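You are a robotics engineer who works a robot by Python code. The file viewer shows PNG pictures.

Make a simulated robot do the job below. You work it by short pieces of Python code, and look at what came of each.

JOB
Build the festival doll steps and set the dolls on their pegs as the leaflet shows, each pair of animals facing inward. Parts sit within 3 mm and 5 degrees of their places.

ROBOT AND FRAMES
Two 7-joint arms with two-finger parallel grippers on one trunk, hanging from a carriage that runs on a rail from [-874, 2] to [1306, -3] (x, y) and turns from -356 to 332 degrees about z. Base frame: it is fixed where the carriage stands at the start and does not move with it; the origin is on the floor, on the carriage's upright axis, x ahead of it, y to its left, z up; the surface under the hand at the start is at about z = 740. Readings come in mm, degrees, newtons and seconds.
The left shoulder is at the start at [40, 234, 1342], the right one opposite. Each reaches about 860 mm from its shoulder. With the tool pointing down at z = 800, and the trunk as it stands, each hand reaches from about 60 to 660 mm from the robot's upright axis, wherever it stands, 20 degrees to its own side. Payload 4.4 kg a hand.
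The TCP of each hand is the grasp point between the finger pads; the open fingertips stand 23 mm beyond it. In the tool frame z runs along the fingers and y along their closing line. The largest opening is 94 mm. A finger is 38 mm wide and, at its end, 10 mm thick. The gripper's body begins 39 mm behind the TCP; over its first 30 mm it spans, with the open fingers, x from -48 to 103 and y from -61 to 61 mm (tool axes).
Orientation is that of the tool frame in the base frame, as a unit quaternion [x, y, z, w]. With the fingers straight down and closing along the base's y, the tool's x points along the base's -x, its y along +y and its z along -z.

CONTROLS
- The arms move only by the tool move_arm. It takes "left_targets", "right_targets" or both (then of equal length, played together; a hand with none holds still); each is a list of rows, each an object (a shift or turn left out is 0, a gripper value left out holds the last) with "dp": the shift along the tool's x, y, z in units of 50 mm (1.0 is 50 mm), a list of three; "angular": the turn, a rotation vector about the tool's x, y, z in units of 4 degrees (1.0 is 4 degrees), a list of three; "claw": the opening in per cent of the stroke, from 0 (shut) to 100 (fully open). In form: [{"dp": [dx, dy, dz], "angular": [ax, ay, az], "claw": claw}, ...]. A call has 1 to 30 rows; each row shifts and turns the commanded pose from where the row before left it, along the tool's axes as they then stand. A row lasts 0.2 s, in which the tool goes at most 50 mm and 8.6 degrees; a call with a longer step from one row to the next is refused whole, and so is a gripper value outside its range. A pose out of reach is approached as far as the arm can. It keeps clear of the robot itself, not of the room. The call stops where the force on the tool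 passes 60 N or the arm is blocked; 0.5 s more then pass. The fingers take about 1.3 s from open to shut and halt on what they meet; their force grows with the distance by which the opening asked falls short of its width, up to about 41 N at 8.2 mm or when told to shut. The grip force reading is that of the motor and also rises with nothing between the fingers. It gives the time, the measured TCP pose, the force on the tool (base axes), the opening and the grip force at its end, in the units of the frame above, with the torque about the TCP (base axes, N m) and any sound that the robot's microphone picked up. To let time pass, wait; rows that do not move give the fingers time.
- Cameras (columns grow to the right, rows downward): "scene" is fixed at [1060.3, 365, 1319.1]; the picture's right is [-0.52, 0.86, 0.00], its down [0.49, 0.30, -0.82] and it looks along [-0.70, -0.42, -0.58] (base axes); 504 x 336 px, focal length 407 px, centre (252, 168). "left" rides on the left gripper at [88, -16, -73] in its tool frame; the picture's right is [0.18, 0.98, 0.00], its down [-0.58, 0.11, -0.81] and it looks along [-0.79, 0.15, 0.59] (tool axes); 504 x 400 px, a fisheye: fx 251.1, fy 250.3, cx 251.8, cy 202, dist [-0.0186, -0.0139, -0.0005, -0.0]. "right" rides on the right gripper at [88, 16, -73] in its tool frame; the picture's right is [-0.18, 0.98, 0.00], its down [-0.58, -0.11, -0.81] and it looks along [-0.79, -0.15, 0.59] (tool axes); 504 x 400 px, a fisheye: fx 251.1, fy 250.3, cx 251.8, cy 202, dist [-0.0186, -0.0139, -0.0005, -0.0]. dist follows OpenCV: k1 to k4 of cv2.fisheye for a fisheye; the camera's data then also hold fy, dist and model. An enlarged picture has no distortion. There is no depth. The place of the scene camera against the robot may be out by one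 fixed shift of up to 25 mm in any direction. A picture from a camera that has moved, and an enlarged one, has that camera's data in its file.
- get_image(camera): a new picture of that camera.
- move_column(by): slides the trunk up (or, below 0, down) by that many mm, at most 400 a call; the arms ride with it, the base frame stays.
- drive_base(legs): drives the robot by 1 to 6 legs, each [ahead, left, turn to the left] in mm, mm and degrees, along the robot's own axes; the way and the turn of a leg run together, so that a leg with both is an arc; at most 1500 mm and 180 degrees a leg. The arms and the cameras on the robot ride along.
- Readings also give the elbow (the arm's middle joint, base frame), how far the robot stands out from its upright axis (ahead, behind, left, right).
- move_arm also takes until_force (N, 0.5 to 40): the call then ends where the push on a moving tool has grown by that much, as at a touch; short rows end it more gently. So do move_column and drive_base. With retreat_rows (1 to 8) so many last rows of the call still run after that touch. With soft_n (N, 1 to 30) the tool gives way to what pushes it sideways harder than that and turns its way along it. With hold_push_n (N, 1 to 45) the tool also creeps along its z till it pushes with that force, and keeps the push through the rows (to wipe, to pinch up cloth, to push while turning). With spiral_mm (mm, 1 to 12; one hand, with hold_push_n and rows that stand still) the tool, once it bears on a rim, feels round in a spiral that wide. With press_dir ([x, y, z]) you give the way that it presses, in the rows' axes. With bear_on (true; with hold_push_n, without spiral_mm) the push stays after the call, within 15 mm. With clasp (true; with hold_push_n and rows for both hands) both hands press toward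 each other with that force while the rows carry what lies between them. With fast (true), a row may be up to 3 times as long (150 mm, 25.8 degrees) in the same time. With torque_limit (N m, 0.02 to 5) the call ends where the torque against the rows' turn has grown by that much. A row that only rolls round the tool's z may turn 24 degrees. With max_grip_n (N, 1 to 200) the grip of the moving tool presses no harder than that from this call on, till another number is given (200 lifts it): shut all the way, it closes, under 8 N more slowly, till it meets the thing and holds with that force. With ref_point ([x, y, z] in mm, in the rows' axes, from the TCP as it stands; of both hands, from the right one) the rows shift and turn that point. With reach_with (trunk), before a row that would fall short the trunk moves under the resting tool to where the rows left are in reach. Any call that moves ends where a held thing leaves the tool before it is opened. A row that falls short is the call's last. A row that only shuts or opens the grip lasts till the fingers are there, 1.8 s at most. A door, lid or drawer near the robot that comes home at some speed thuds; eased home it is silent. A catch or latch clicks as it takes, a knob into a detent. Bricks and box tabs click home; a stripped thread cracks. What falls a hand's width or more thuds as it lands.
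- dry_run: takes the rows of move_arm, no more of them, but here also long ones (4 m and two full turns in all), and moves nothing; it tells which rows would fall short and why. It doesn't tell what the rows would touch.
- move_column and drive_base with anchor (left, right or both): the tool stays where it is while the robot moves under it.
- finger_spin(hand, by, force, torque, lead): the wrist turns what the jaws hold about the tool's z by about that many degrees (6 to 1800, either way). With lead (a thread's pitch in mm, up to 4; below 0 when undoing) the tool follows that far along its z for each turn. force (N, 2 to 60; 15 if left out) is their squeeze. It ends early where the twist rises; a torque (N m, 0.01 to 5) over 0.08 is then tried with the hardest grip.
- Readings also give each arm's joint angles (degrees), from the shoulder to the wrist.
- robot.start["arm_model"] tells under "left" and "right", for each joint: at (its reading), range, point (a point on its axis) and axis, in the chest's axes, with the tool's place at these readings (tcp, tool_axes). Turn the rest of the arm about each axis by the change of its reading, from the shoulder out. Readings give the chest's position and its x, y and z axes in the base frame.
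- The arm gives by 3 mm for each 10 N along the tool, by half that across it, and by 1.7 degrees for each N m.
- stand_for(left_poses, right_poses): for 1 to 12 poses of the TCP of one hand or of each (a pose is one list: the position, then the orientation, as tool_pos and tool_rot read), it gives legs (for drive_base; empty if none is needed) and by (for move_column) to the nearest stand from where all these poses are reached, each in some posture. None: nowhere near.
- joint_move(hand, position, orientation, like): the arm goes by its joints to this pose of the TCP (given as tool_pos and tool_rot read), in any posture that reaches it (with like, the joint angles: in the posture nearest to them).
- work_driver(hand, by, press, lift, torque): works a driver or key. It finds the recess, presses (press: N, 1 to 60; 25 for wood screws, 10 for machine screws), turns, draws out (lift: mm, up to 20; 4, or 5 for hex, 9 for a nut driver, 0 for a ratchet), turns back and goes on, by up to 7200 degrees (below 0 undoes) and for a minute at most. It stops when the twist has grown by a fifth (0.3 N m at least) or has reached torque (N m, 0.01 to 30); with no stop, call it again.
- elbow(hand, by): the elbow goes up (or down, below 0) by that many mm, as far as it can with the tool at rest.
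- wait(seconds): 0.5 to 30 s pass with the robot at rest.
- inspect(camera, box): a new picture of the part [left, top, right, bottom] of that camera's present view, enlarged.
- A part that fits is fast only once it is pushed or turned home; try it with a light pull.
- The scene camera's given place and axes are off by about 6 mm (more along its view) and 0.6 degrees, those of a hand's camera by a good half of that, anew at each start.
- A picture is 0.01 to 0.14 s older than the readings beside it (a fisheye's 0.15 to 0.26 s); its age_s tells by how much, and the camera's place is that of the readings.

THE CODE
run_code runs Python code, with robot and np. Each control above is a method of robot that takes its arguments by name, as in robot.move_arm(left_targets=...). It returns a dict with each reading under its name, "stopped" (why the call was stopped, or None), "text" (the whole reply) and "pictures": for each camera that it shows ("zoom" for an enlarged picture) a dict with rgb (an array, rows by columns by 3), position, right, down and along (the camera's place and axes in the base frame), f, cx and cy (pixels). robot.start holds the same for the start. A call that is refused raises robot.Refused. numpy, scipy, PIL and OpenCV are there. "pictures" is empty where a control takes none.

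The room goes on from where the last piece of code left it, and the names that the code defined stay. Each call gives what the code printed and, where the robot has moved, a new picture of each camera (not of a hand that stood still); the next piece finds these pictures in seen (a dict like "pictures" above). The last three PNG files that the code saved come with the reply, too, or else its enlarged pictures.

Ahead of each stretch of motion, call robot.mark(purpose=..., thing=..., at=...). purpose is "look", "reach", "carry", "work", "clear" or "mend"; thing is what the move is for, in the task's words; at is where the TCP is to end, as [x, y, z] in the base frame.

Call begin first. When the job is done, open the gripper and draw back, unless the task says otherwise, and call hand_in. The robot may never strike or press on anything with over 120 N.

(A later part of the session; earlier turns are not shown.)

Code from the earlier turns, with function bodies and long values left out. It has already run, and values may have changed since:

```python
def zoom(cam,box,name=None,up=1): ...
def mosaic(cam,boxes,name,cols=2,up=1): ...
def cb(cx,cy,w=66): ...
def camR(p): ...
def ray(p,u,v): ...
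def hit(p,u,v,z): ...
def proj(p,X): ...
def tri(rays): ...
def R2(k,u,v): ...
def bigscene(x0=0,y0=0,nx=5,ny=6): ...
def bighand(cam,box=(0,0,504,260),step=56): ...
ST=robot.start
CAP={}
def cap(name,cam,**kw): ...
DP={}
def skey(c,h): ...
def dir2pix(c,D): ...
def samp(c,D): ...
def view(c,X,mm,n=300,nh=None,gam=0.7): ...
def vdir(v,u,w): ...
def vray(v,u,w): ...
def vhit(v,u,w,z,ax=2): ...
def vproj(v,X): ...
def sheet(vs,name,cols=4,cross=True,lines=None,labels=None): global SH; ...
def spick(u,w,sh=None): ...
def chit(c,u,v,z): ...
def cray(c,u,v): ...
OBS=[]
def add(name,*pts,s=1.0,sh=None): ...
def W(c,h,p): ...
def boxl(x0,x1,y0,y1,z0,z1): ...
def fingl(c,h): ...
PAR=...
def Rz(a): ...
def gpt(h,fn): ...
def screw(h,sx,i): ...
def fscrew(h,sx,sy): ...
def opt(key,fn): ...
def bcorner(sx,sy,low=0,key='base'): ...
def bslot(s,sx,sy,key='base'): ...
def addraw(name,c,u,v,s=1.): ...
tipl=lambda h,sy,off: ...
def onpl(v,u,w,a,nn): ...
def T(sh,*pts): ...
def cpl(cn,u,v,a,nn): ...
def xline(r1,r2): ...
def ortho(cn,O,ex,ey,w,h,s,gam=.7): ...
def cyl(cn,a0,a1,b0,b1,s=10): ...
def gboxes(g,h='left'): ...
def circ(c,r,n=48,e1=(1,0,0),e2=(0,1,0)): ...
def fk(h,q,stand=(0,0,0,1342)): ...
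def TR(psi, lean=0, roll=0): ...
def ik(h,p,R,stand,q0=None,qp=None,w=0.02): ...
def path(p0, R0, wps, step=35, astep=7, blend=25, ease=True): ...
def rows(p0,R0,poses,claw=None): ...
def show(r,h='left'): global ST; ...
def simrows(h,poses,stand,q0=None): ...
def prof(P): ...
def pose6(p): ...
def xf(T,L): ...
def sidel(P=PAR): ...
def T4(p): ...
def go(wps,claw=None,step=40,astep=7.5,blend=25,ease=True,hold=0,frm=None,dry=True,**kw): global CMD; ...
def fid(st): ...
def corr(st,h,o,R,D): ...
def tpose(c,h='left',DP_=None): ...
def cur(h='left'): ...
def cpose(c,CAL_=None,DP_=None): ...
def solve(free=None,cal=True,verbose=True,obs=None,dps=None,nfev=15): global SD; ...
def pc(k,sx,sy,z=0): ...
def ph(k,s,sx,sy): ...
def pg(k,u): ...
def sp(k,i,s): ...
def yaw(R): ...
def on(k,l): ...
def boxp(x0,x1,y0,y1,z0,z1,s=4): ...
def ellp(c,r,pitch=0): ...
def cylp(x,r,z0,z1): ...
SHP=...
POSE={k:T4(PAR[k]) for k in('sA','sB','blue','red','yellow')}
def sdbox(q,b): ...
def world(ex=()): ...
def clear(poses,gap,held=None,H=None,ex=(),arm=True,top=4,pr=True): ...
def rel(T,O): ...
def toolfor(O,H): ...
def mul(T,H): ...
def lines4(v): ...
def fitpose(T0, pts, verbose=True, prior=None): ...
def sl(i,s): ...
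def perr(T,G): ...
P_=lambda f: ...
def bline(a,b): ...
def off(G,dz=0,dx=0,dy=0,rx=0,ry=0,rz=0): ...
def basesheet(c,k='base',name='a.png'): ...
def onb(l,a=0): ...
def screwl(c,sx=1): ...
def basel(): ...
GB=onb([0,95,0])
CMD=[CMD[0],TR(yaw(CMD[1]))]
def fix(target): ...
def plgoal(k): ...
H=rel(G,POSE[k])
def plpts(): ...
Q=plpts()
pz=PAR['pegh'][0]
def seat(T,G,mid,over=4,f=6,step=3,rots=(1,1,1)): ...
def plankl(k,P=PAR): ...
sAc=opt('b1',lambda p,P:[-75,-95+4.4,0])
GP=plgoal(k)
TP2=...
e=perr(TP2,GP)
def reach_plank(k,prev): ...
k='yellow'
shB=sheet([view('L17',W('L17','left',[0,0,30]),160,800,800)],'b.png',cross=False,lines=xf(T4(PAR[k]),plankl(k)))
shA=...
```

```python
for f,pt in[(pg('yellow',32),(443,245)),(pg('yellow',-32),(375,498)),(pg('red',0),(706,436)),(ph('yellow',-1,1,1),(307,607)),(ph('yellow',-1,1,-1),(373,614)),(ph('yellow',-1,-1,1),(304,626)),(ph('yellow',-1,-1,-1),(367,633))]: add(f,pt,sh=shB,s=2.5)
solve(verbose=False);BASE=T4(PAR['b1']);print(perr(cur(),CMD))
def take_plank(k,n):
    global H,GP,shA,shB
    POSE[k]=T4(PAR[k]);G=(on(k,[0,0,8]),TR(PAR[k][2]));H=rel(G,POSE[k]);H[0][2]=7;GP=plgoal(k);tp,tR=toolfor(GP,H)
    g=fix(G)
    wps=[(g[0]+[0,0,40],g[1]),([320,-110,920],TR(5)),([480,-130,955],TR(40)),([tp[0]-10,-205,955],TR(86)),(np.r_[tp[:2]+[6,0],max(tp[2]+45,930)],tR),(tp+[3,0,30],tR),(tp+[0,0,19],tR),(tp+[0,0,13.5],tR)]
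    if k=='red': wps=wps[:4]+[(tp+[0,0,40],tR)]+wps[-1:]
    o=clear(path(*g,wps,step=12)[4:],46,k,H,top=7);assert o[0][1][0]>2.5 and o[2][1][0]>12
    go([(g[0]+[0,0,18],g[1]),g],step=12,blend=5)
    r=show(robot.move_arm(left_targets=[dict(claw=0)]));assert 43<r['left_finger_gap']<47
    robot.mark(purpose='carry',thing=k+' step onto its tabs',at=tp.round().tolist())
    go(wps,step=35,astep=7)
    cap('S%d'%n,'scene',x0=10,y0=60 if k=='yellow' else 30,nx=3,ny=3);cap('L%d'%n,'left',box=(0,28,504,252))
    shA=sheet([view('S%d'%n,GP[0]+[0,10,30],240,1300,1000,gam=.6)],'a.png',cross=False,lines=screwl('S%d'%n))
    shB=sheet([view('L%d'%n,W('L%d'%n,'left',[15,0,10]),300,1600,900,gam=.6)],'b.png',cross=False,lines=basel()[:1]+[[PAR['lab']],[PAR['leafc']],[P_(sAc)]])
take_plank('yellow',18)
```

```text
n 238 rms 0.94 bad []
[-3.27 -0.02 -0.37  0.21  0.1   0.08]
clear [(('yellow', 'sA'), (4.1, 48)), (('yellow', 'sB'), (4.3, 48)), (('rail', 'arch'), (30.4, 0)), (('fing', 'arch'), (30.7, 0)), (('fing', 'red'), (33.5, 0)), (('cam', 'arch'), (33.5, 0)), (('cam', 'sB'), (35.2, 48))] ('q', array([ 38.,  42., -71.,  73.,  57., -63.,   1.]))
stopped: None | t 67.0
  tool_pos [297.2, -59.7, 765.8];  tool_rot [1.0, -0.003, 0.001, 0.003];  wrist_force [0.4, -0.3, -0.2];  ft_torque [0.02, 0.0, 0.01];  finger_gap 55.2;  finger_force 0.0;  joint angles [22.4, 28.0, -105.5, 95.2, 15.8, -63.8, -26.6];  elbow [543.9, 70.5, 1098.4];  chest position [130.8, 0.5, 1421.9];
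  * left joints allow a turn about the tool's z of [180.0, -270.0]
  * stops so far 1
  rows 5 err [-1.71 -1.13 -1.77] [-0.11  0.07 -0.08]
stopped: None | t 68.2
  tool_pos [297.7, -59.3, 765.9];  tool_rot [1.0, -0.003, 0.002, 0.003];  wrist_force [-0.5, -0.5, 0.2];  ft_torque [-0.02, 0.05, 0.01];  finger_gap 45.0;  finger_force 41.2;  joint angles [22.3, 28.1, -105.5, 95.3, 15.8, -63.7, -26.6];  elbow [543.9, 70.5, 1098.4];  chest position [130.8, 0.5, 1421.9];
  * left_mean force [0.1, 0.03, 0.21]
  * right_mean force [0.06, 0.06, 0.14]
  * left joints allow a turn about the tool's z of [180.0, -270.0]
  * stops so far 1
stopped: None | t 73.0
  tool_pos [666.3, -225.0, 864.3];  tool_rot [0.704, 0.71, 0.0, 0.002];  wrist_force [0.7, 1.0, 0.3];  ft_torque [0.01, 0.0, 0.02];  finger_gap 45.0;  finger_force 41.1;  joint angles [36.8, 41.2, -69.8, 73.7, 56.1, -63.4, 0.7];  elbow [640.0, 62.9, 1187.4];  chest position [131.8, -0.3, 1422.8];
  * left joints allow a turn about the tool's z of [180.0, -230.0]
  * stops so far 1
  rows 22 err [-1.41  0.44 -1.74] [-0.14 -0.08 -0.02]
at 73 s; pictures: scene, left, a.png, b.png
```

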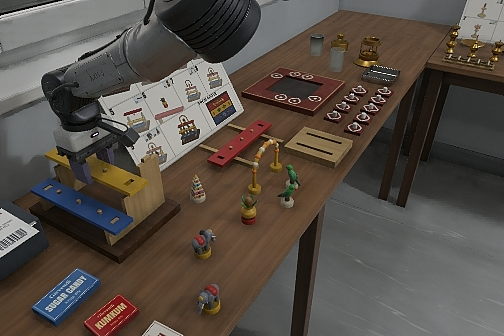

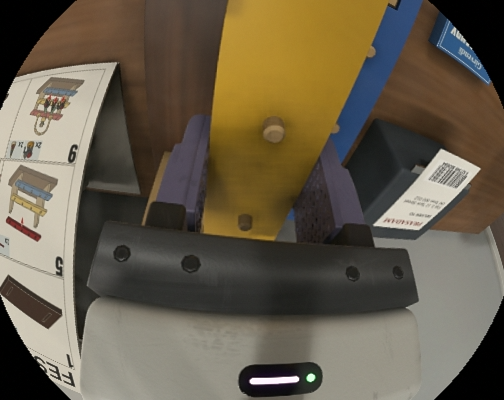

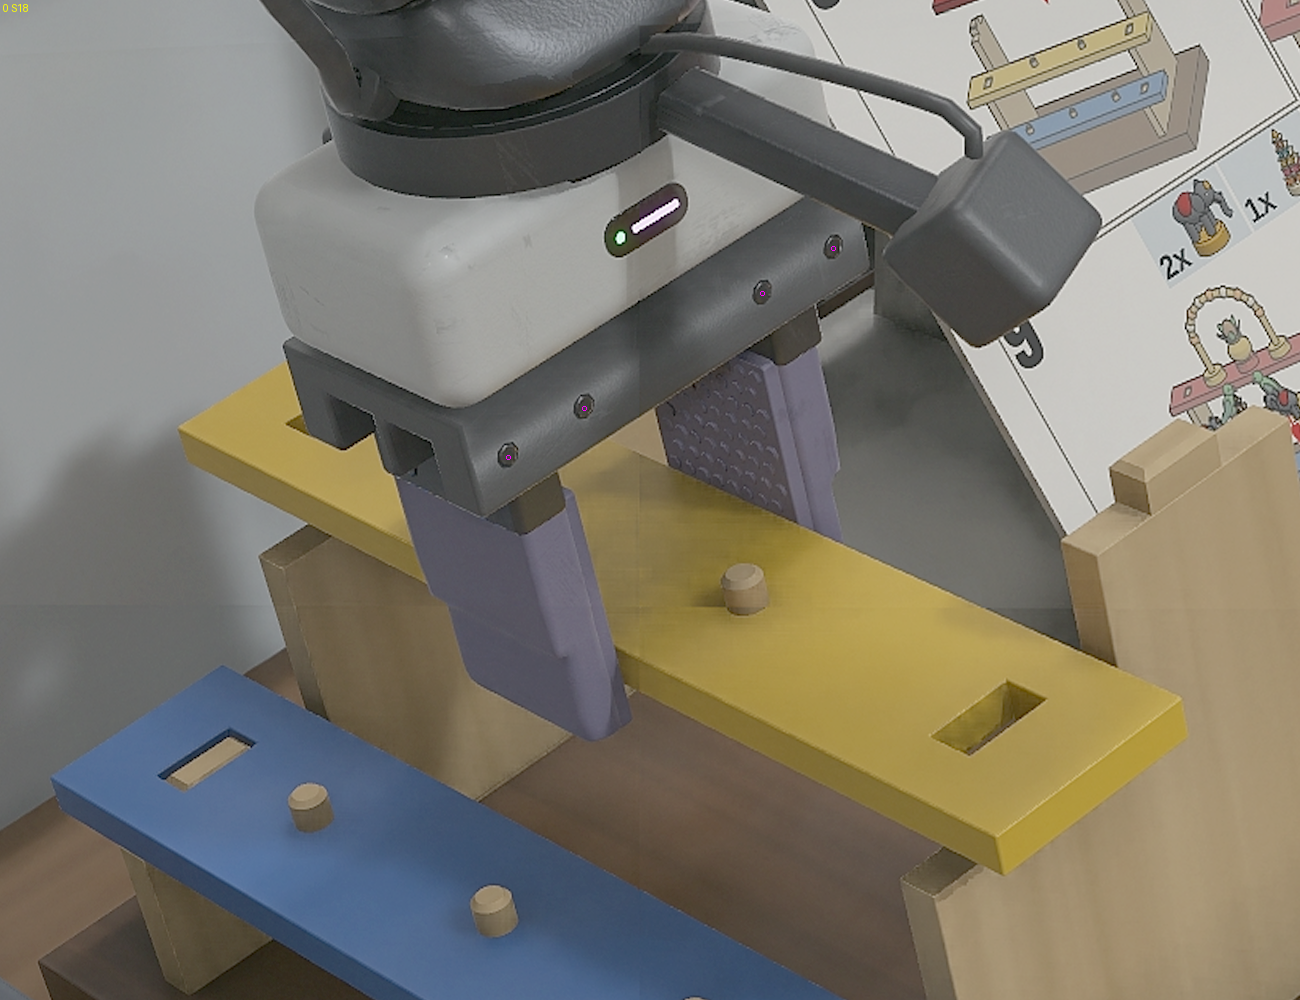

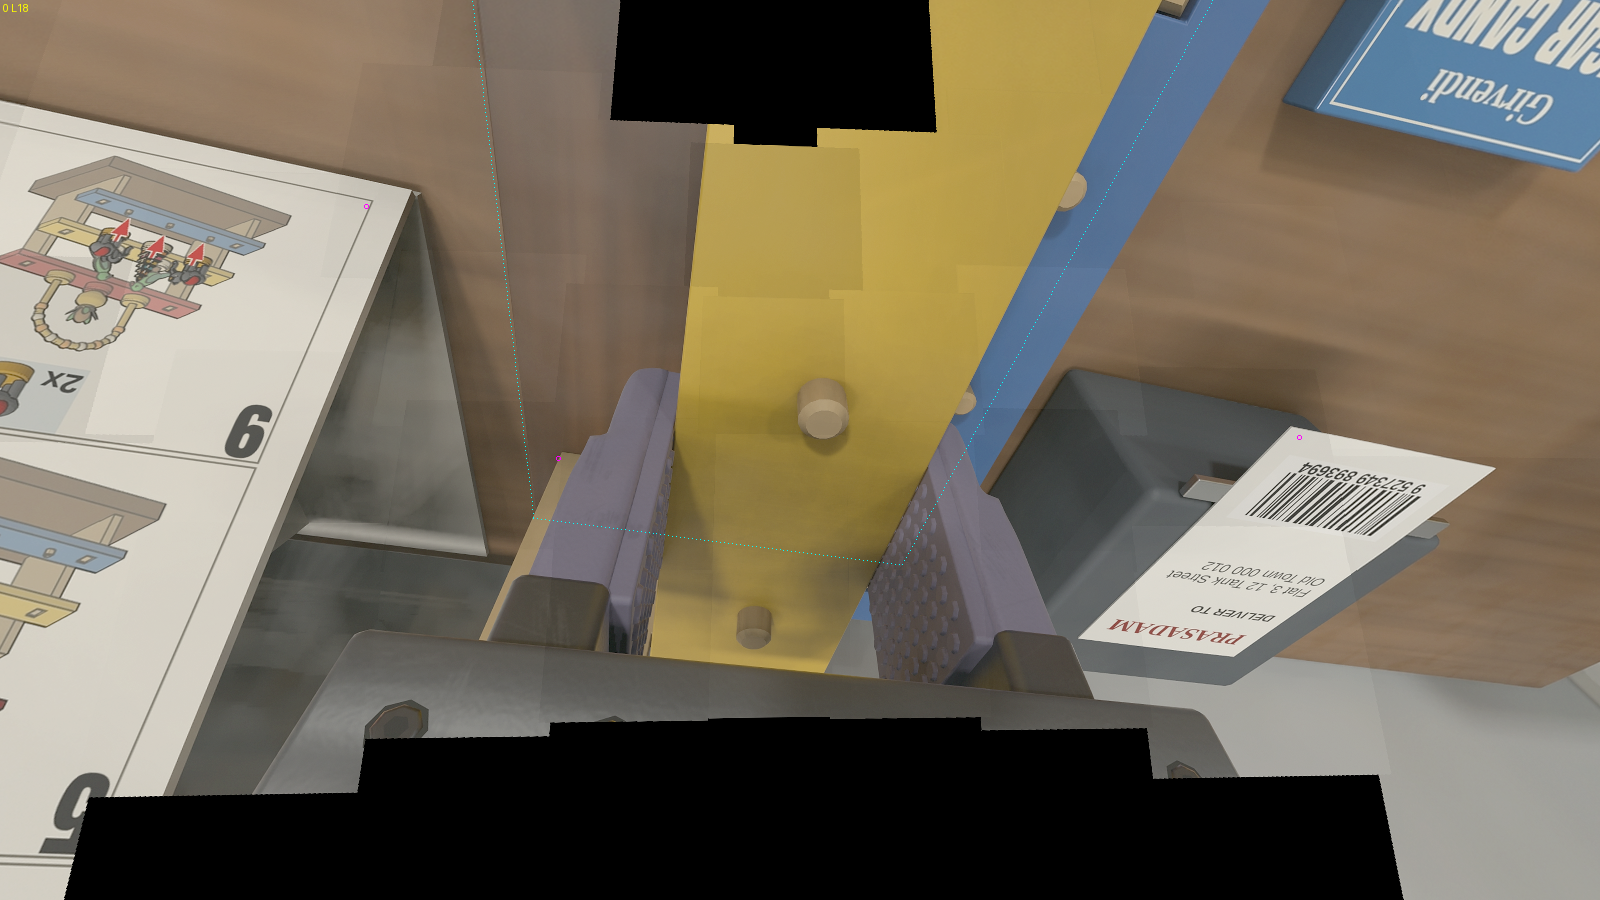

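```python
for i,pt in zip((2,1,-1,-2),((508,455),(584,406),(762,291),(833,246))): add(screw('left',1,i),pt,sh=shA)
add('lab',(1290,426),sh=shB,s=1.5);add('leafc',(373,202),sh=shB,s=1.5);add(sAc,(561,451),sh=shB,s=3)
solve();BASE=T4(PAR['b1']);GP=plgoal(k);Q=plpts()
TP=fitpose(mul(cur(),H),[(Q['ff'],shA,(177,430)),(Q['nf'],shA,(999,838)),(Q['nb'],shA,(1183,700)),(Q['h1'],shA,(930,735)),(Q['h2'],shA,(970,755)),(Q['h3'],shA,(1049,699)),(Q['h4'],shA,(1009,681)),([32,0,pz],shA,(742,573)),([32,0,pz],shB,(824,425)),([-32,0,pz],shB,(754,639))],prior=np.array([5,5,5,3,1,3]))
print(perr(TP,GP),rel(cur(),TP)[0],perr(cur(),CMD))
```

```text
n 245 rms 1.13 bad [(242, 'lab', 'L18', 5.6), (243, 'leafc', 'L18', 3.6)]
scene [-4.01 14.79  0.08  0.07 -0.03  0.53] +- [0.97 1.07 0.85 0.03 0.03 0.09]
left [-4.93 -0.98  2.27  0.2  -0.6  -0.47] +- [0.23 0.1  0.47 0.05 0.05 0.05]
right [-1.72  0.81  0.26 -0.15 -0.07  0.27] +- [0.24 0.16 0.48 0.09 0.1  0.08]
('frame', 1) [-0.37  0.57  0.93 -0.09  0.07  0.03] +- [0.62 0.63 0.52 0.05 0.05 0.09]
fit [-0.03 -0.85  0.39  0.43  0.35  0.12] +- [0.13 0.21 0.17 0.05 0.22 0.04] res [3.  2.4 3.3 2.8 1.8 2.4 2.3 2.1 5.5 5.3]
[-0.59  0.18 14.51 -0.3   0.17 -0.08] [-0.85 -0.03  6.62] [-0.49  0.97  0.45 -0.73 -0.17 -0.23]
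at 73 s; pictures: none, as the robot has not moved
```

```python
del OBS[-7:]
for n in('S4','S10','S14'): CAP[n]['st']=dict(CAP[n]['st']);CAP[n]['st']['left_tool_pos']=(np.array(CAP[n]['st']['left_tool_pos'])+.001).tolist()
show(robot.wait(seconds=.5))
def plshots(k,n):
    global shA,shB
    cap('S%d'%n,'scene',x0=10,y0=80 if k=='yellow' else 50,nx=2,ny=3);cap('L%d'%n,'left',box=(56,28,504,252))
    shA=sheet([view('S%d'%n,GP[0]+[0,10,30],240,1300,1000,gam=.6)],'a.png',cross=False,lines=screwl('S%d'%n))
    shB=sheet([view('L%d'%n,W('L%d'%n,'left',[15,0,10]),300,1600,900,gam=.6)],'b.png',cross=False,lines=basel()[:1]+[[PAR['lab']],[PAR['leafc']],[P_(sAc)]])
plshots('yellow',19)
```

```text
stopped: None | t 73.5
  tool_pos [666.2, -224.9, 864.5];  tool_rot [0.704, 0.71, 0.0, 0.002];  wrist_force [-0.9, 0.1, -0.4];  ft_torque [0.02, -0.01, -0.05];  finger_gap 45.0;  finger_force 40.9;  joint angles [36.8, 41.2, -69.8, 73.8, 56.1, -63.4, 0.7];  elbow [640.1, 60.9, 1183.9];  chest position [131.9, -0.3, 1422.8];
  * left_mean force [-0.04, 0.06, -0.64]
  * right_mean force [-0.05, 0.08, -0.01]
  * stops so far 1
at 74 s; pictures: scene, a.png, b.png
```

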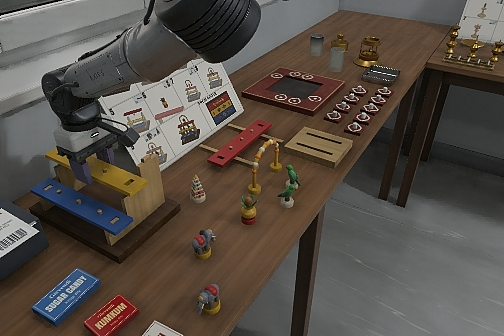

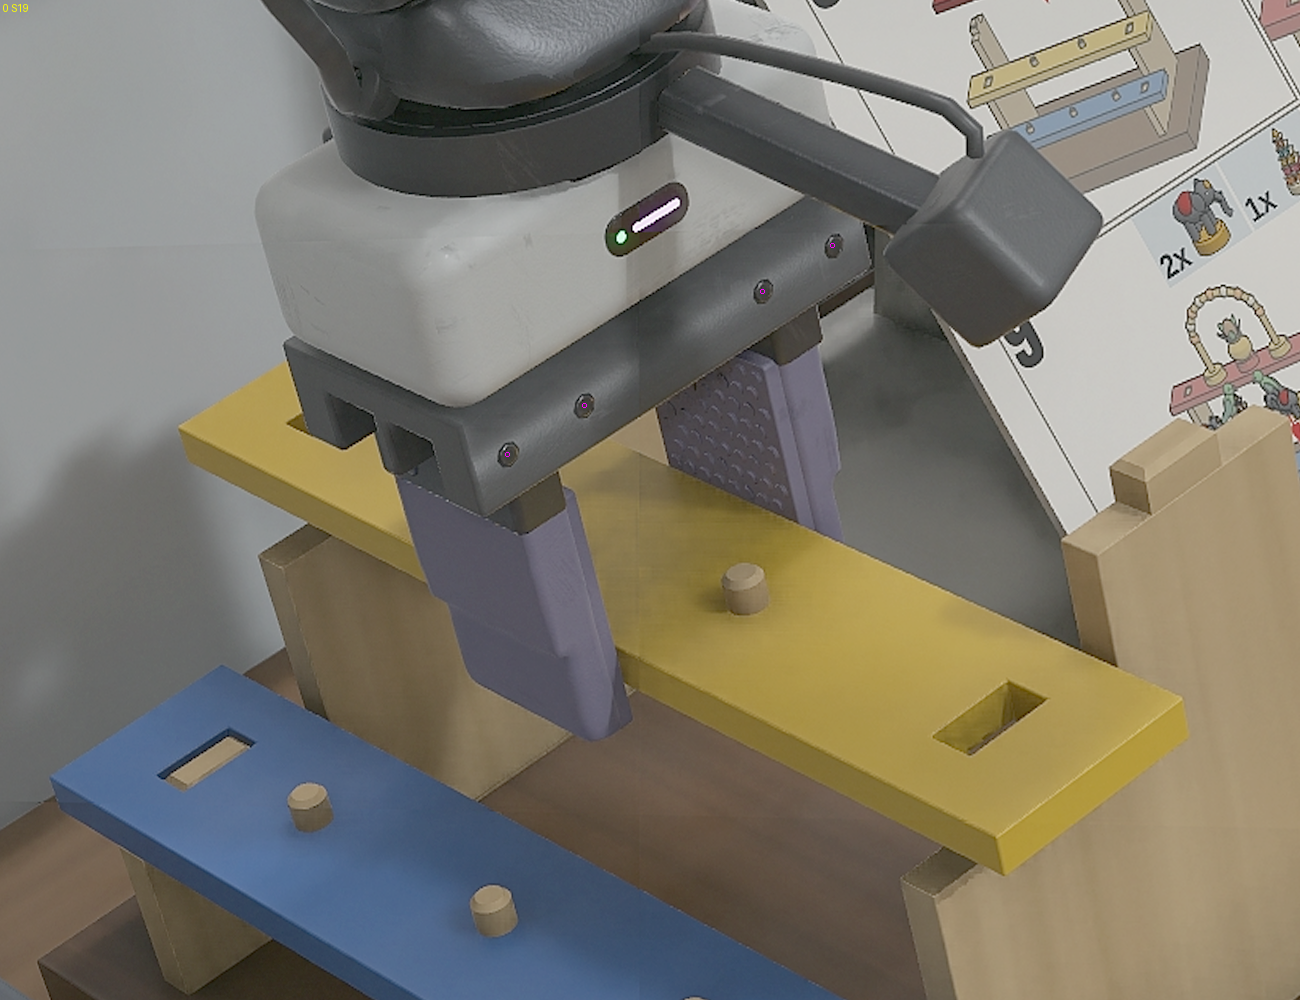

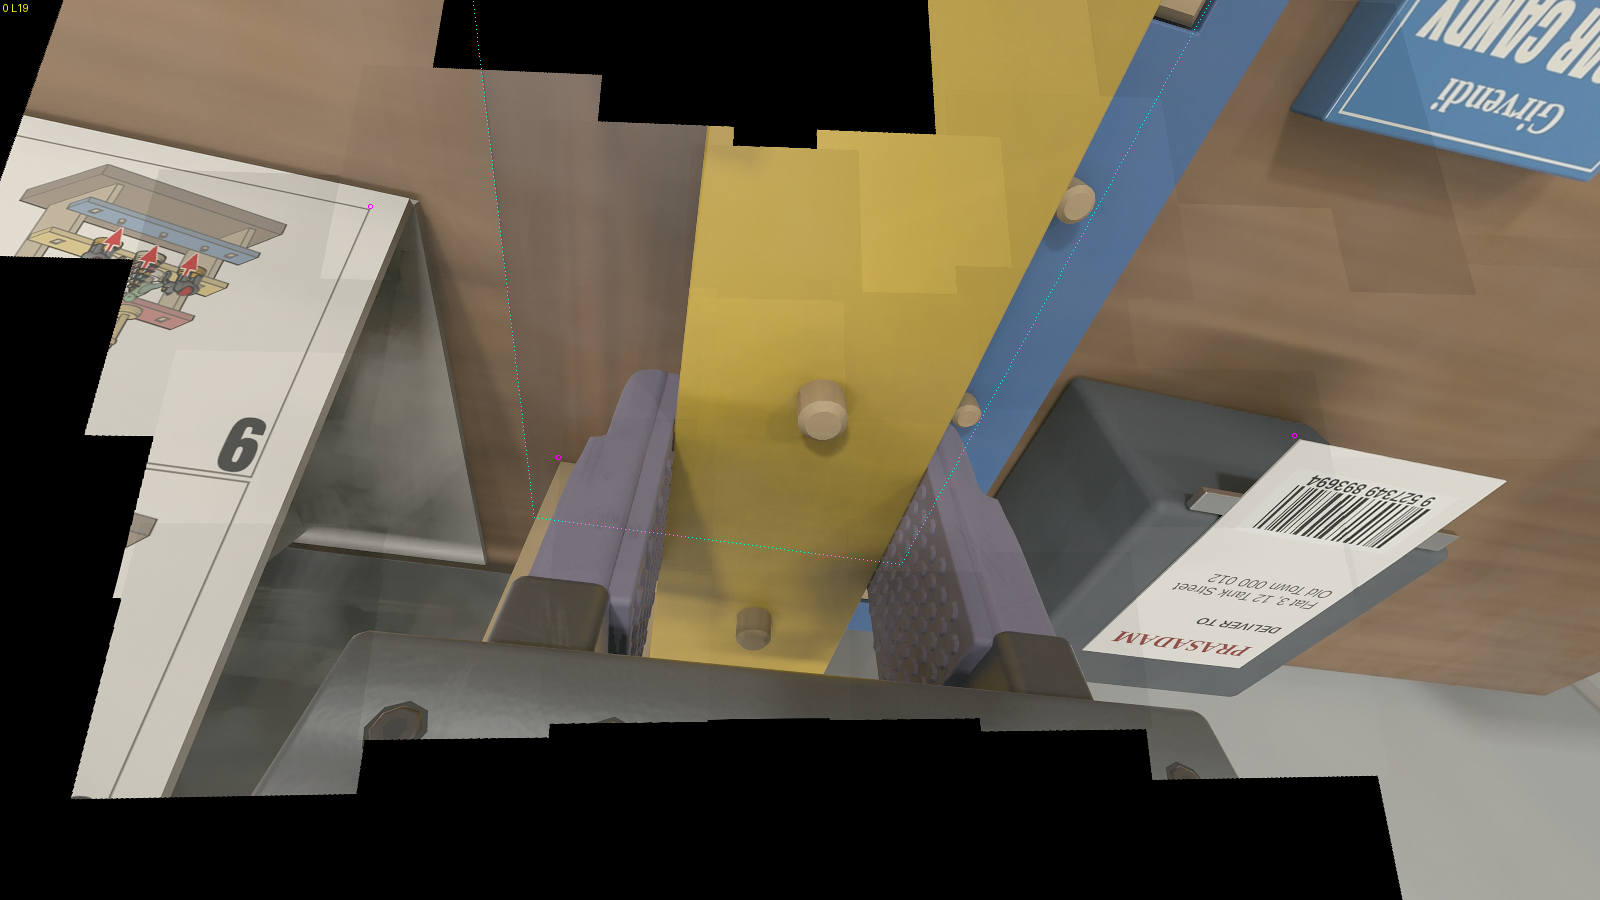

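```python
for n,dz in(('L3',3),('L4',1),('L4b',1),('L9',3),('L10',1.5),('L14',1.5),('L17',1.5)):
    CAP[n]['st']=dict(CAP[n]['st']);CAP[n]['st']['left_tool_pos']=(np.array(CAP[n]['st']['left_tool_pos'])+[0,0,dz]).tolist()
def prune():
    used={skey(c,h) for n,c,d,s in OBS for h in('left','right')}
    for kk in list(DP):
        if kk[0]!='frame' and kk not in used: del DP[kk]
for i,pt in zip((2,1,-1,-2),((508,454),(584,405),(763,291),(834,246))): add(screw('left',1,i),pt,sh=shA)
add('lab',(1299,439),sh=shB,s=1.5);add('leafc',(370,210),sh=shB,s=1.5);add(sAc,(559,461),sh=shB,s=3)
prune();solve();BASE=T4(PAR['b1']);GP=plgoal(k);Q=plpts()
TP=fitpose(mul(cur(),H),[(Q['ff'],shA,(178,429)),(Q['nf'],shA,(1000,838)),(Q['nb'],shA,(1184,699)),(Q['h1'],shA,(931,735)),(Q['h2'],shA,(971,755)),(Q['h3'],shA,(1050,699)),(Q['h4'],shA,(1010,681)),([32,0,pz],shA,(743,573)),([32,0,pz],shB,(823,426)),([-32,0,pz],shB,(754,641))],prior=np.array([5,5,5,3,1,3]))
print(perr(TP,GP),rel(cur(),TP)[0],perr(cur(),CMD))
```

```text
n 245 rms 0.87 bad []
scene [-4.32 15.07 -0.56  0.04  0.02  0.56] +- [0.98 1.06 0.85 0.03 0.03 0.09]
left [-4.68 -1.05  2.34  0.21 -0.57 -0.53] +- [0.23 0.11 0.47 0.06 0.05 0.05]
right [-1.48  0.81  0.3  -0.19 -0.04  0.26] +- [0.24 0.17 0.48 0.09 0.1  0.08]
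('frame', 1) [-0.83 -0.    0.13  0.06  0.03  0.04] +- [0.62 0.63 0.51 0.05 0.05 0.09]
fit [ 0.01 -1.32  1.17 -0.29  0.33  0.01] +- [0.13 0.21 0.17 0.05 0.22 0.04] res [1.3 2.5 1.7 3.  2.1 2.3 2.2 2.  2.  0.2]
[-1.62 -0.94 13.2  -0.34  0.18 -0.09] [-1.32  0.    5.83] [-1.64  0.31 -1.31 -0.05 -0.15 -0.09]
at 74 s; pictures: none, as the robot has not moved
```

```python
seat(TP,off(GP,0,.1,.3),11,over=4,f=7,step=2.5,rots=(.8,0,0))
cap('S20','scene',x0=10,y0=120,nx=2,ny=2)
shA=sheet([view('S20',GP[0]+[0,10,0],230,1200,800,gam=.6)],'a.png',cross=False,lines=xf(GP,plankl(k)[:1]))
```

```text
stopped: stopped in row 8 (left hand): the force on the tool changed by as much as was asked; the commanded pose now lies on the row's line, as far along as the tool got | t 75.7
  tool_pos [668.5, -223.2, 852.8];  tool_rot [0.703, 0.711, 0.002, 0.0];  wrist_force [-0.4, -0.2, -0.2];  ft_torque [0.08, -0.04, 0.04];  finger_gap 45.0;  finger_force 40.6;  joint angles [36.4, 39.9, -69.8, 70.6, 56.3, -62.3, -0.8];  elbow [635.7, 51.7, 1184.2];  chest position [131.9, -0.4, 1422.7];
  * left joints allow a turn about the tool's z of [180.0, -230.0]
  * stops so far 1
  * stopped in row 8 (left hand) the force on the tool changed by as much as was asked; the commanded pose now lies on the row's line, as far along as the tool got
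  rows 10 err [-1.03  0.72  3.39] [-0.05 -0.13  0.11]
height over seat by readings 0.7
at 76 s; pictures: scene, left, a.png
```

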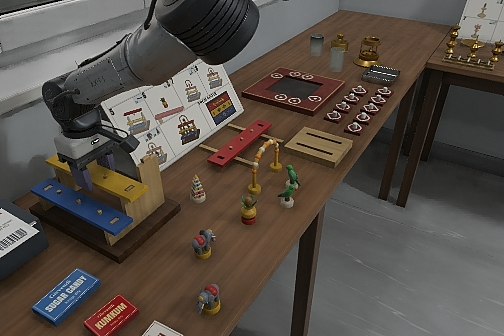

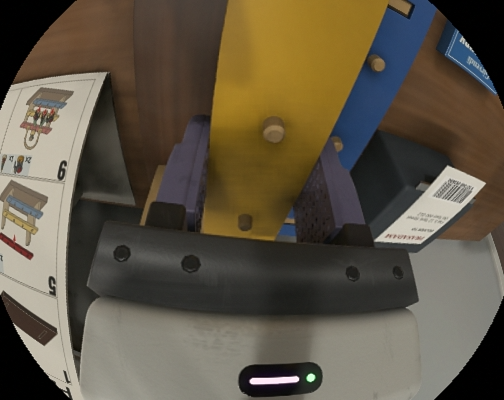

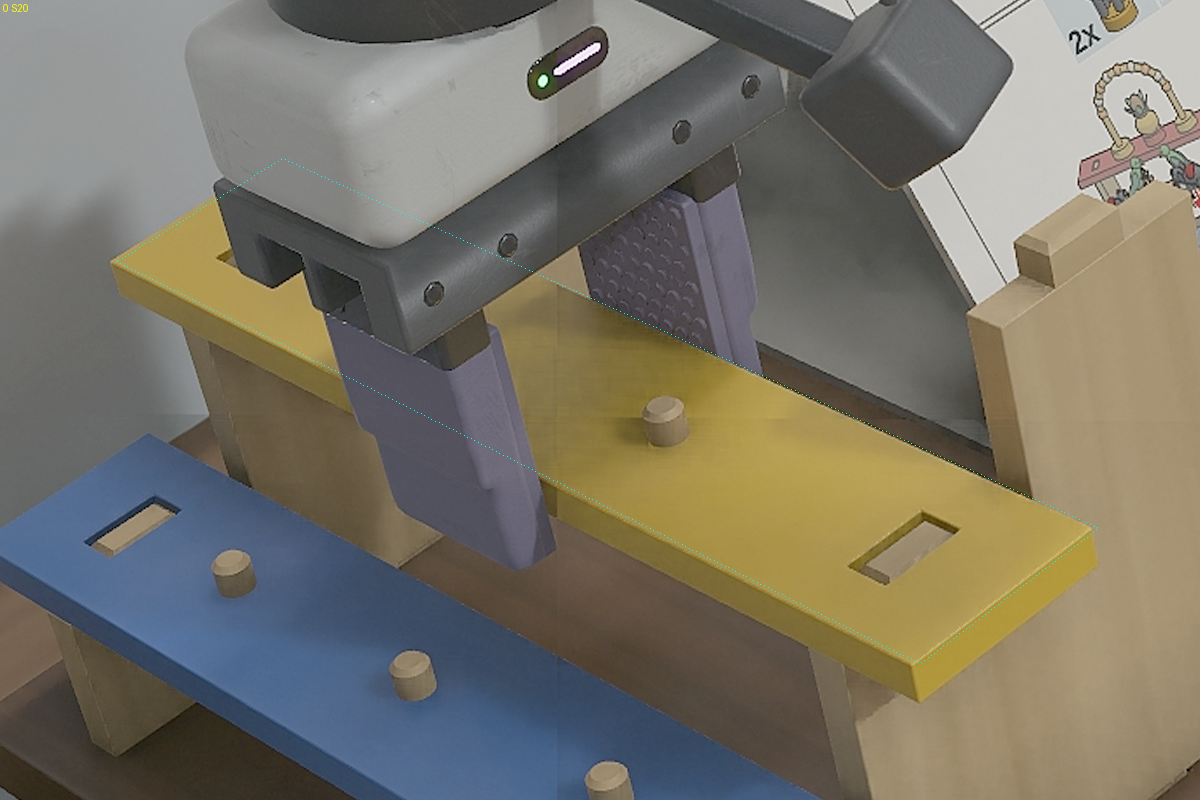

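```python
POSE['yellow']=GP;k='red';POSE[k]=T4(PAR[k])
G=on(k,[2.3,-.5,8.5]);p0=CMD[0]
wps=[(np.r_[p0[:2],945],CMD[1]),([520,-150,945],TR(45)),(G+[15,-5,120],TR(0)),(G+[0,0,55],TR(0)),(G,TR(0))]
o=clear(path(*CMD,wps,step=15,blend=35)[2:],64,top=5);assert o[0][1][0]>4
robot.mark(purpose='clear',thing='yellow step',at=np.round(wps[0][0]).tolist())
r=robot.move_arm(left_targets=[dict(claw=68)])
robot.mark(purpose='reach',thing='red step',at=G.round().tolist())
go(wps,step=40,blend=35,hold=2)
cap('L21','left',box=(168,28,392,224));cap('S21','scene',x0=20,y0=112,nx=2,ny=3)
shB=sheet([view('L21',W('L21','left',[15,0,10]),140,700,700)],'b.png',cross=False,lines=xf(T4(PAR[k]),plankl(k)))
shA=sheet([view('S21',[665,-200,820],300,1400,1100,gam=.6)],'a.png',cross=False,lines=basel()[:1]+xf(GP,plankl('blue')[:1])+xf(onb([0,95,0]),sidel()[1:])+xf(onb([0,-95,0]),sidel()[1:]))
print(perr(cur(),(on(k,[0,0,8]),TR(0))))
```

```text
clear [(('grip', 'table'), (6.1, 38)), (('fing', 'red'), (8.8, 38)), (('fing', 'yellow'), (16.7, 0)), (('rail', 'red'), (47.5, 38)), (('fing', 'sB'), (50.7, 12))] ('q', array([  25.,   23., -101.,   90.,   23.,  -64.,  -32.]))
stopped: None | t 81.1
  tool_pos [295.1, -124.2, 768.2];  tool_rot [1.0, -0.001, 0.001, -0.001];  wrist_force [0.3, 0.3, 0.1];  ft_torque [-0.01, 0.04, 0.02];  finger_gap 63.9;  finger_force 0.2;  joint angles [25.1, 22.6, -101.3, 89.6, 22.6, -64.7, -32.4];  elbow [527.7, 36.3, 1095.3];  chest position [131.9, -0.3, 1422.8];
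  * left_mean force [-0.32, 0.09, -0.34]
  * right_mean force [0.27, 0.11, 0.32]
  * left joints allow a turn about the tool's z of [180.0, -250.0]
  * stops so far 1
  rows 22 err [-2.87 -1.19 -0.7 ] [ 0.17 -0.09 -0.08]
[-0.57 -1.69 -0.2   0.17 -0.09 -0.08]
at 81 s; pictures: scene, left, b.png, a.png
```

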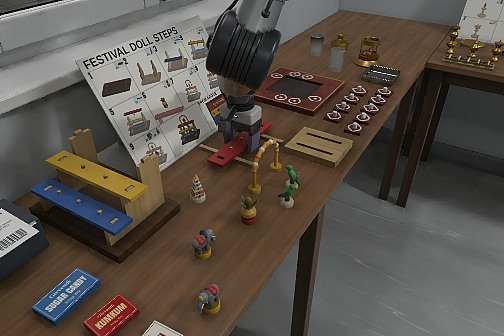

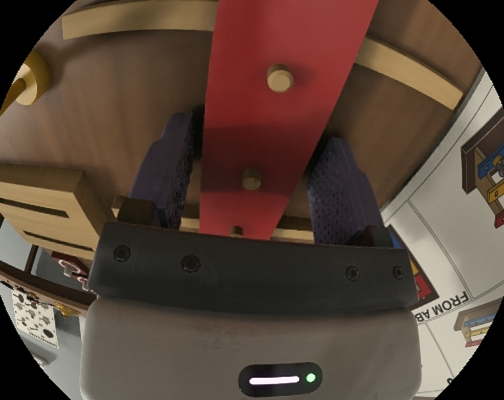

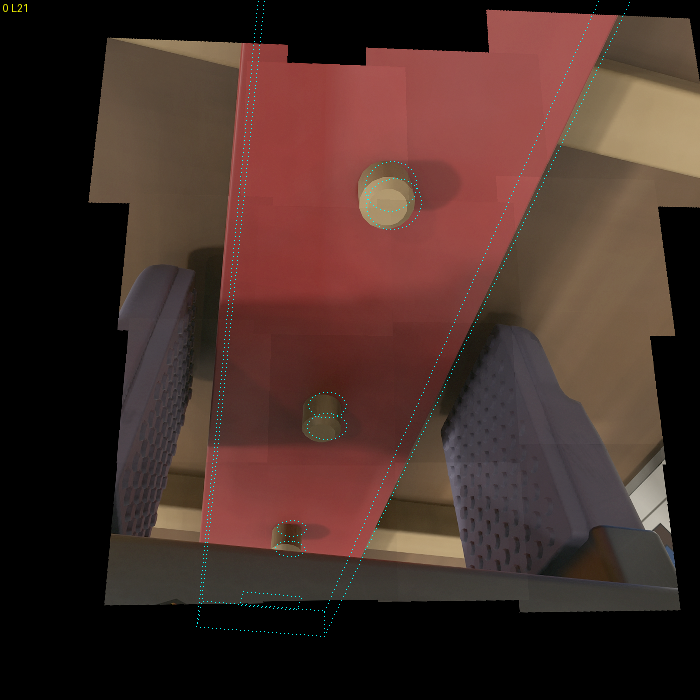

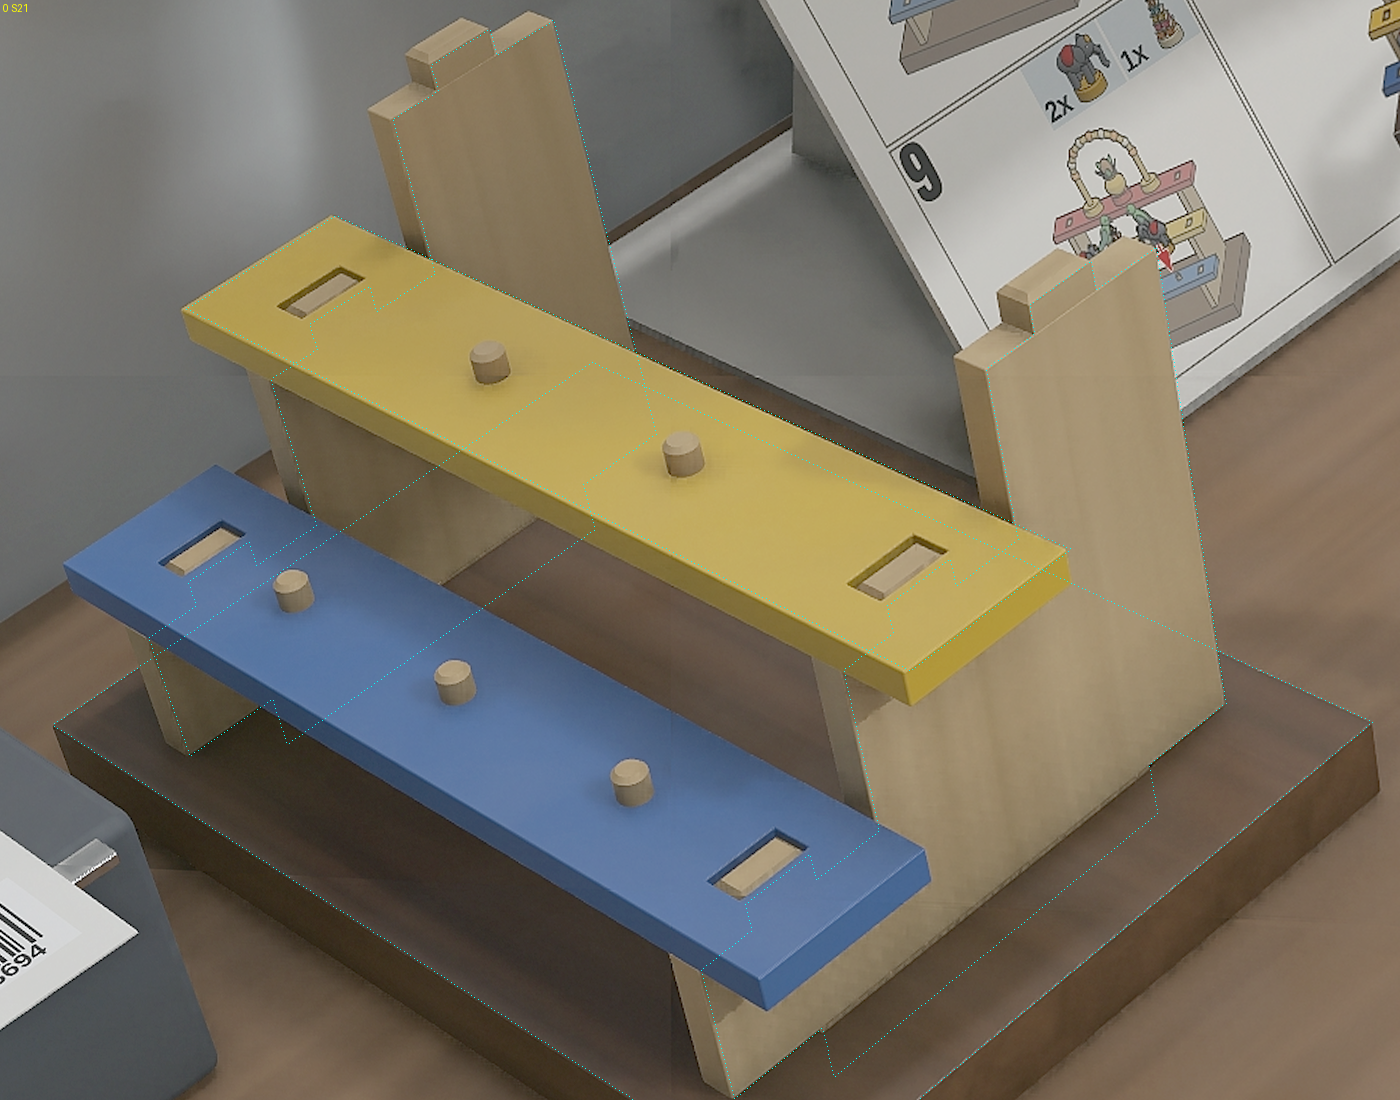

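```python
go([(CMD[0]+[.3,2.3,0],CMD[1])],claw=0,hold=4);assert 43<ST['left_finger_gap']<47
H=(np.array([0,0,7.5]),np.diag([1.,-1,-1]));GP=off(plgoal(k),0,.3,0);tp,tR=toolfor(GP,H);g=list(CMD)
wps=[(g[0]+[0,0,40],g[1]),([320,-120,920],TR(5)),([480,-125,965],TR(42)),([tp[0]-3,-195,960],TR(88)),(tp+[1,0,40],tR),(tp+[1,0,15],tR)]
o=clear(path(*g,wps,step=12)[4:],46,k,H,top=6);assert o[0][1][0]>2.5 and o[2][1][0]>12
robot.mark(purpose='carry',thing='red step onto the top tabs',at=tp.round().tolist())
go(wps,step=35,astep=7,hold=2)
plshots('red',22)
```

```text
stopped: None | t 82.6
  tool_pos [297.1, -121.3, 769.0];  tool_rot [1.0, -0.001, 0.001, 0.0];  wrist_force [0.2, 0.0, 0.4];  ft_torque [0.05, -0.02, -0.02];  finger_gap 45.0;  finger_force 40.9;  joint angles [25.0, 23.0, -101.4, 89.9, 22.4, -64.6, -32.2];  elbow [527.6, 36.0, 1096.1];  chest position [131.9, -0.3, 1422.8];
  * left_mean force [0.02, -0.02, -0.12]
  * right_mean force [0.12, 0.02, 0.15]
  * left joints allow a turn about the tool's z of [180.0, -250.0]
  * stops so far 1
  rows 5 err [-1.17 -0.59  0.1 ] [ 0.06 -0.09 -0.08]
clear [(('red', 'sA'), (5.9, 41)), (('red', 'sB'), (5.9, 41)), (('red', 'leaflet'), (35.4, 33)), (('fing', 'yellow'), (41.5, 41)), (('red', 'yellow'), (48.1, 41)), (('red', 'sill'), (53.6, 38))] ('q', array([ 36.,  44., -69.,  89.,  53., -71.,  11.]))
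stopped: None | t 87.1
  tool_pos [617.3, -225.8, 909.6];  tool_rot [0.706, 0.709, -0.001, 0.001];  wrist_force [1.1, -0.5, -0.4];  ft_torque [0.01, 0.02, -0.01];  finger_gap 45.0;  finger_force 41.2;  joint angles [35.5, 43.9, -68.2, 88.5, 52.3, -71.0, 10.6];  elbow [646.3, 75.2, 1192.2];  chest position [130.6, 1.2, 1422.6];
  * left_mean force [-0.04, -0.18, -0.53]
  * right_mean force [0.4, -0.24, 0.39]
  * left joints allow a turn about the tool's z of [190.0, -220.0]
  * stops so far 1
  rows 22 err [-1.79 -0.18 -1.14] [-0.11  0.03 -0.3 ]
at 87 s; pictures: scene, left, a.png, b.png
```

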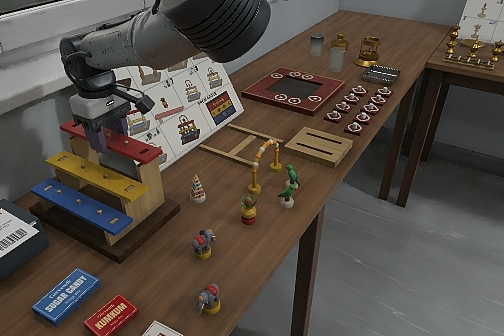

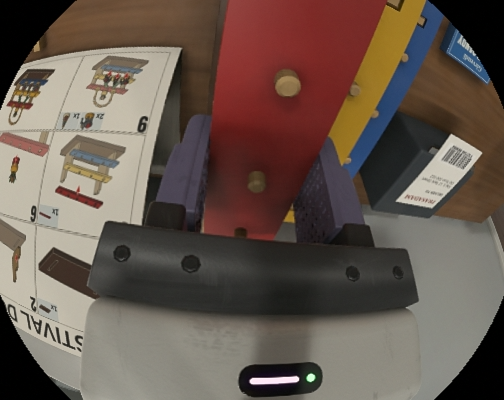

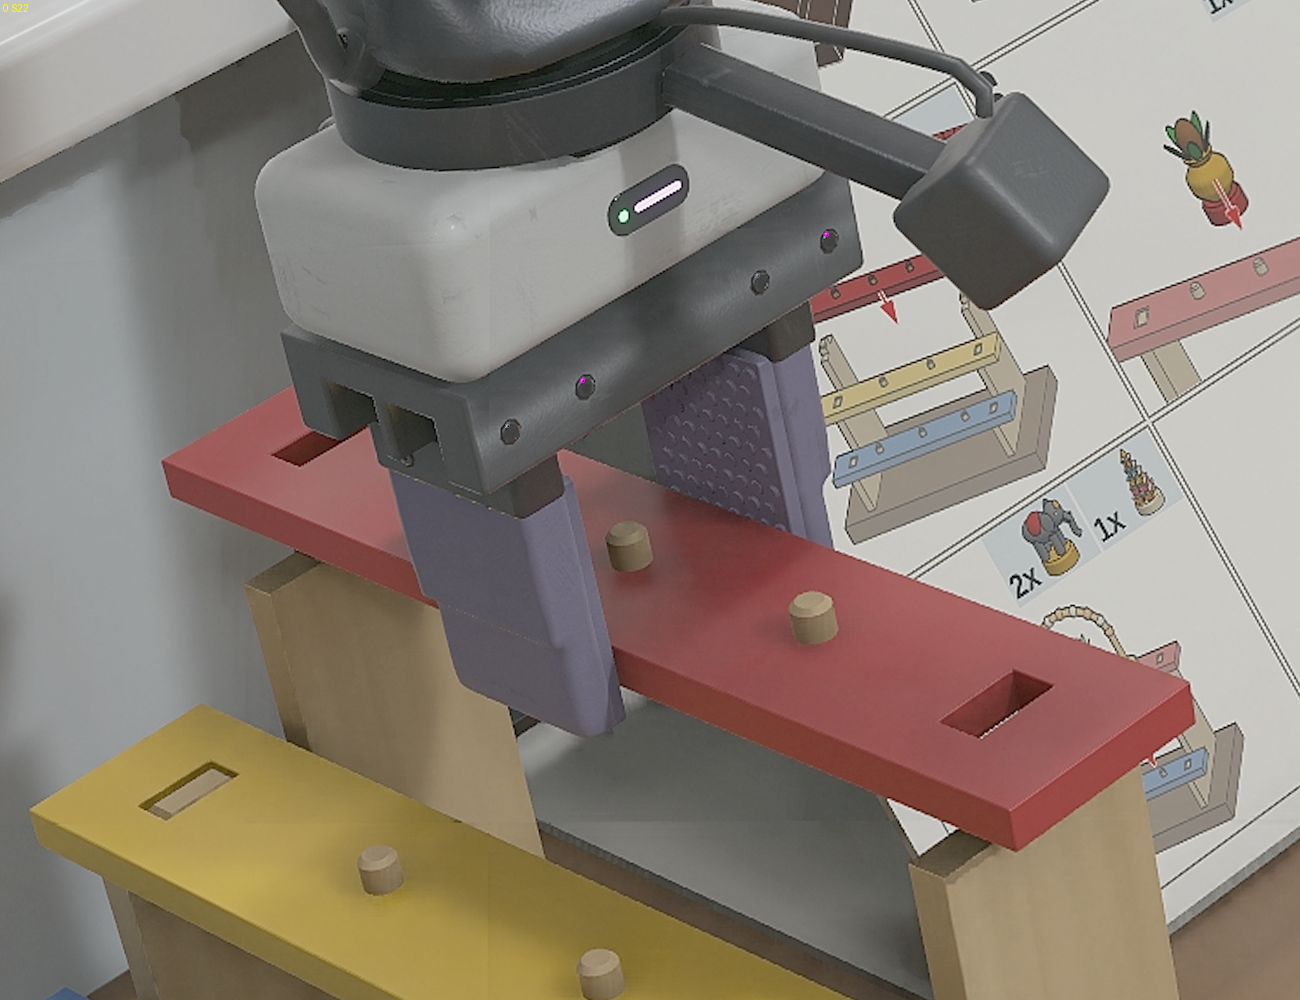

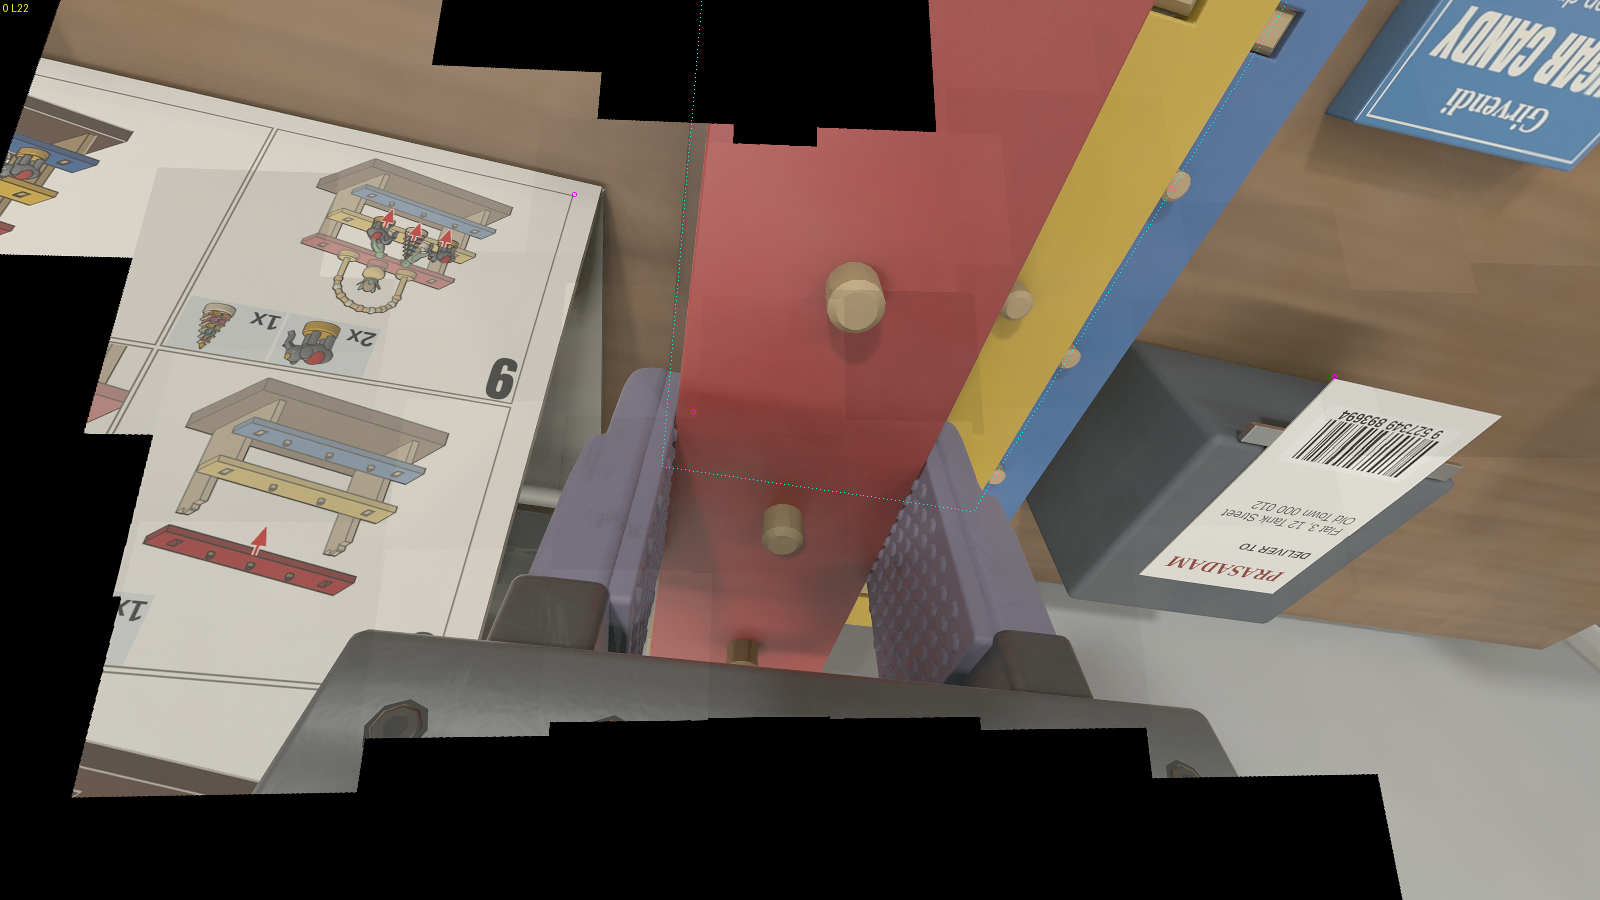

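```python
for i,pt in zip((2,1,-1,-2),((510,432),(585,386),(760,282),(829,241))): add(screw('left',1,i),pt,sh=shA)
add('lab',(1335,379),sh=shB,s=1.5);add('leafc',(574,196),sh=shB,s=1.5)
solve(verbose=False);BASE=T4(PAR['b1']);GP=off(plgoal(k),0,.3,0,rz=-.1);Q=plpts()
TP=fitpose(mul(cur(),H),[(Q['ff'],shA,(161,462)),(Q['nf'],shA,(1010,811)),(Q['nb'],shA,(1190,682)),(Q['h1'],shA,(938,721)),(Q['h2'],shA,(979,738)),(Q['h3'],shA,(1056,686)),(Q['h4'],shA,(1015,669)),([50,0,pz],shA,(812,600)),([0,0,pz],shA,(627,529)),([50,0,pz],shB,(857,313)),([0,0,pz],shB,(782,544))],prior=np.array([5,5,5,3,1,3]))
e=perr(TP,GP);print(e,rel(cur(),TP)[0],perr(cur(),CMD))
assert abs(e[:2]).max()<2.5
seat(TP,off(GP,0,0,.2),11,over=4,f=7,step=2.5,rots=(.8,0,.8))
cap('S23','scene',x0=30,y0=90,nx=2,ny=2)
shA=sheet([view('S23',GP[0]+[0,10,0],230,1200,800,gam=.6)],'a.png',cross=False,lines=xf(GP,plankl(k)[:1]))
```

```text
n 251 rms 0.86 bad []
fit [-0.11 -0.61  0.24 -0.17  0.15 -0.02] +- [0.13 0.17 0.13 0.04 0.21 0.04] res [3.  2.7 1.6 1.8 1.8 2.6 2.9 3.1 3.1 2.  1.4]
[-0.71 -0.48 13.17 -0.33  0.17 -0.2 ] [-0.61 -0.11  7.26] [-1.56  0.14 -2.06 -0.15  0.02 -0.27]
stopped: stopped in row 8 (left hand): the force on the tool changed by as much as was asked; the commanded pose now lies on the row's line, as far along as the tool got | t 89.3
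  tool_pos [618.3, -227.0, 896.4];  tool_rot [0.703, 0.711, 0.001, -0.001];  wrist_force [-0.2, 1.0, 0.9];  ft_torque [0.01, -0.01, 0.0];  finger_gap 45.0;  finger_force 41.4;  joint angles [35.1, 42.7, -68.3, 86.0, 52.0, -70.0, 9.9];  elbow [641.8, 73.0, 1188.4];  chest position [130.6, 1.1, 1422.5];
  * left joints allow a turn about the tool's z of [190.0, -220.0]
  * stops so far 1
  * stopped in row 8 (left hand) the force on the tool changed by as much as was asked; the commanded pose now lies on the row's line, as far along as the tool got
  rows 9 err [-1.45 -1.98  2.75] [-0.05  0.03 -0.05]
height over seat by readings 0.8
at 89 s; pictures: scene, left, a.png
```

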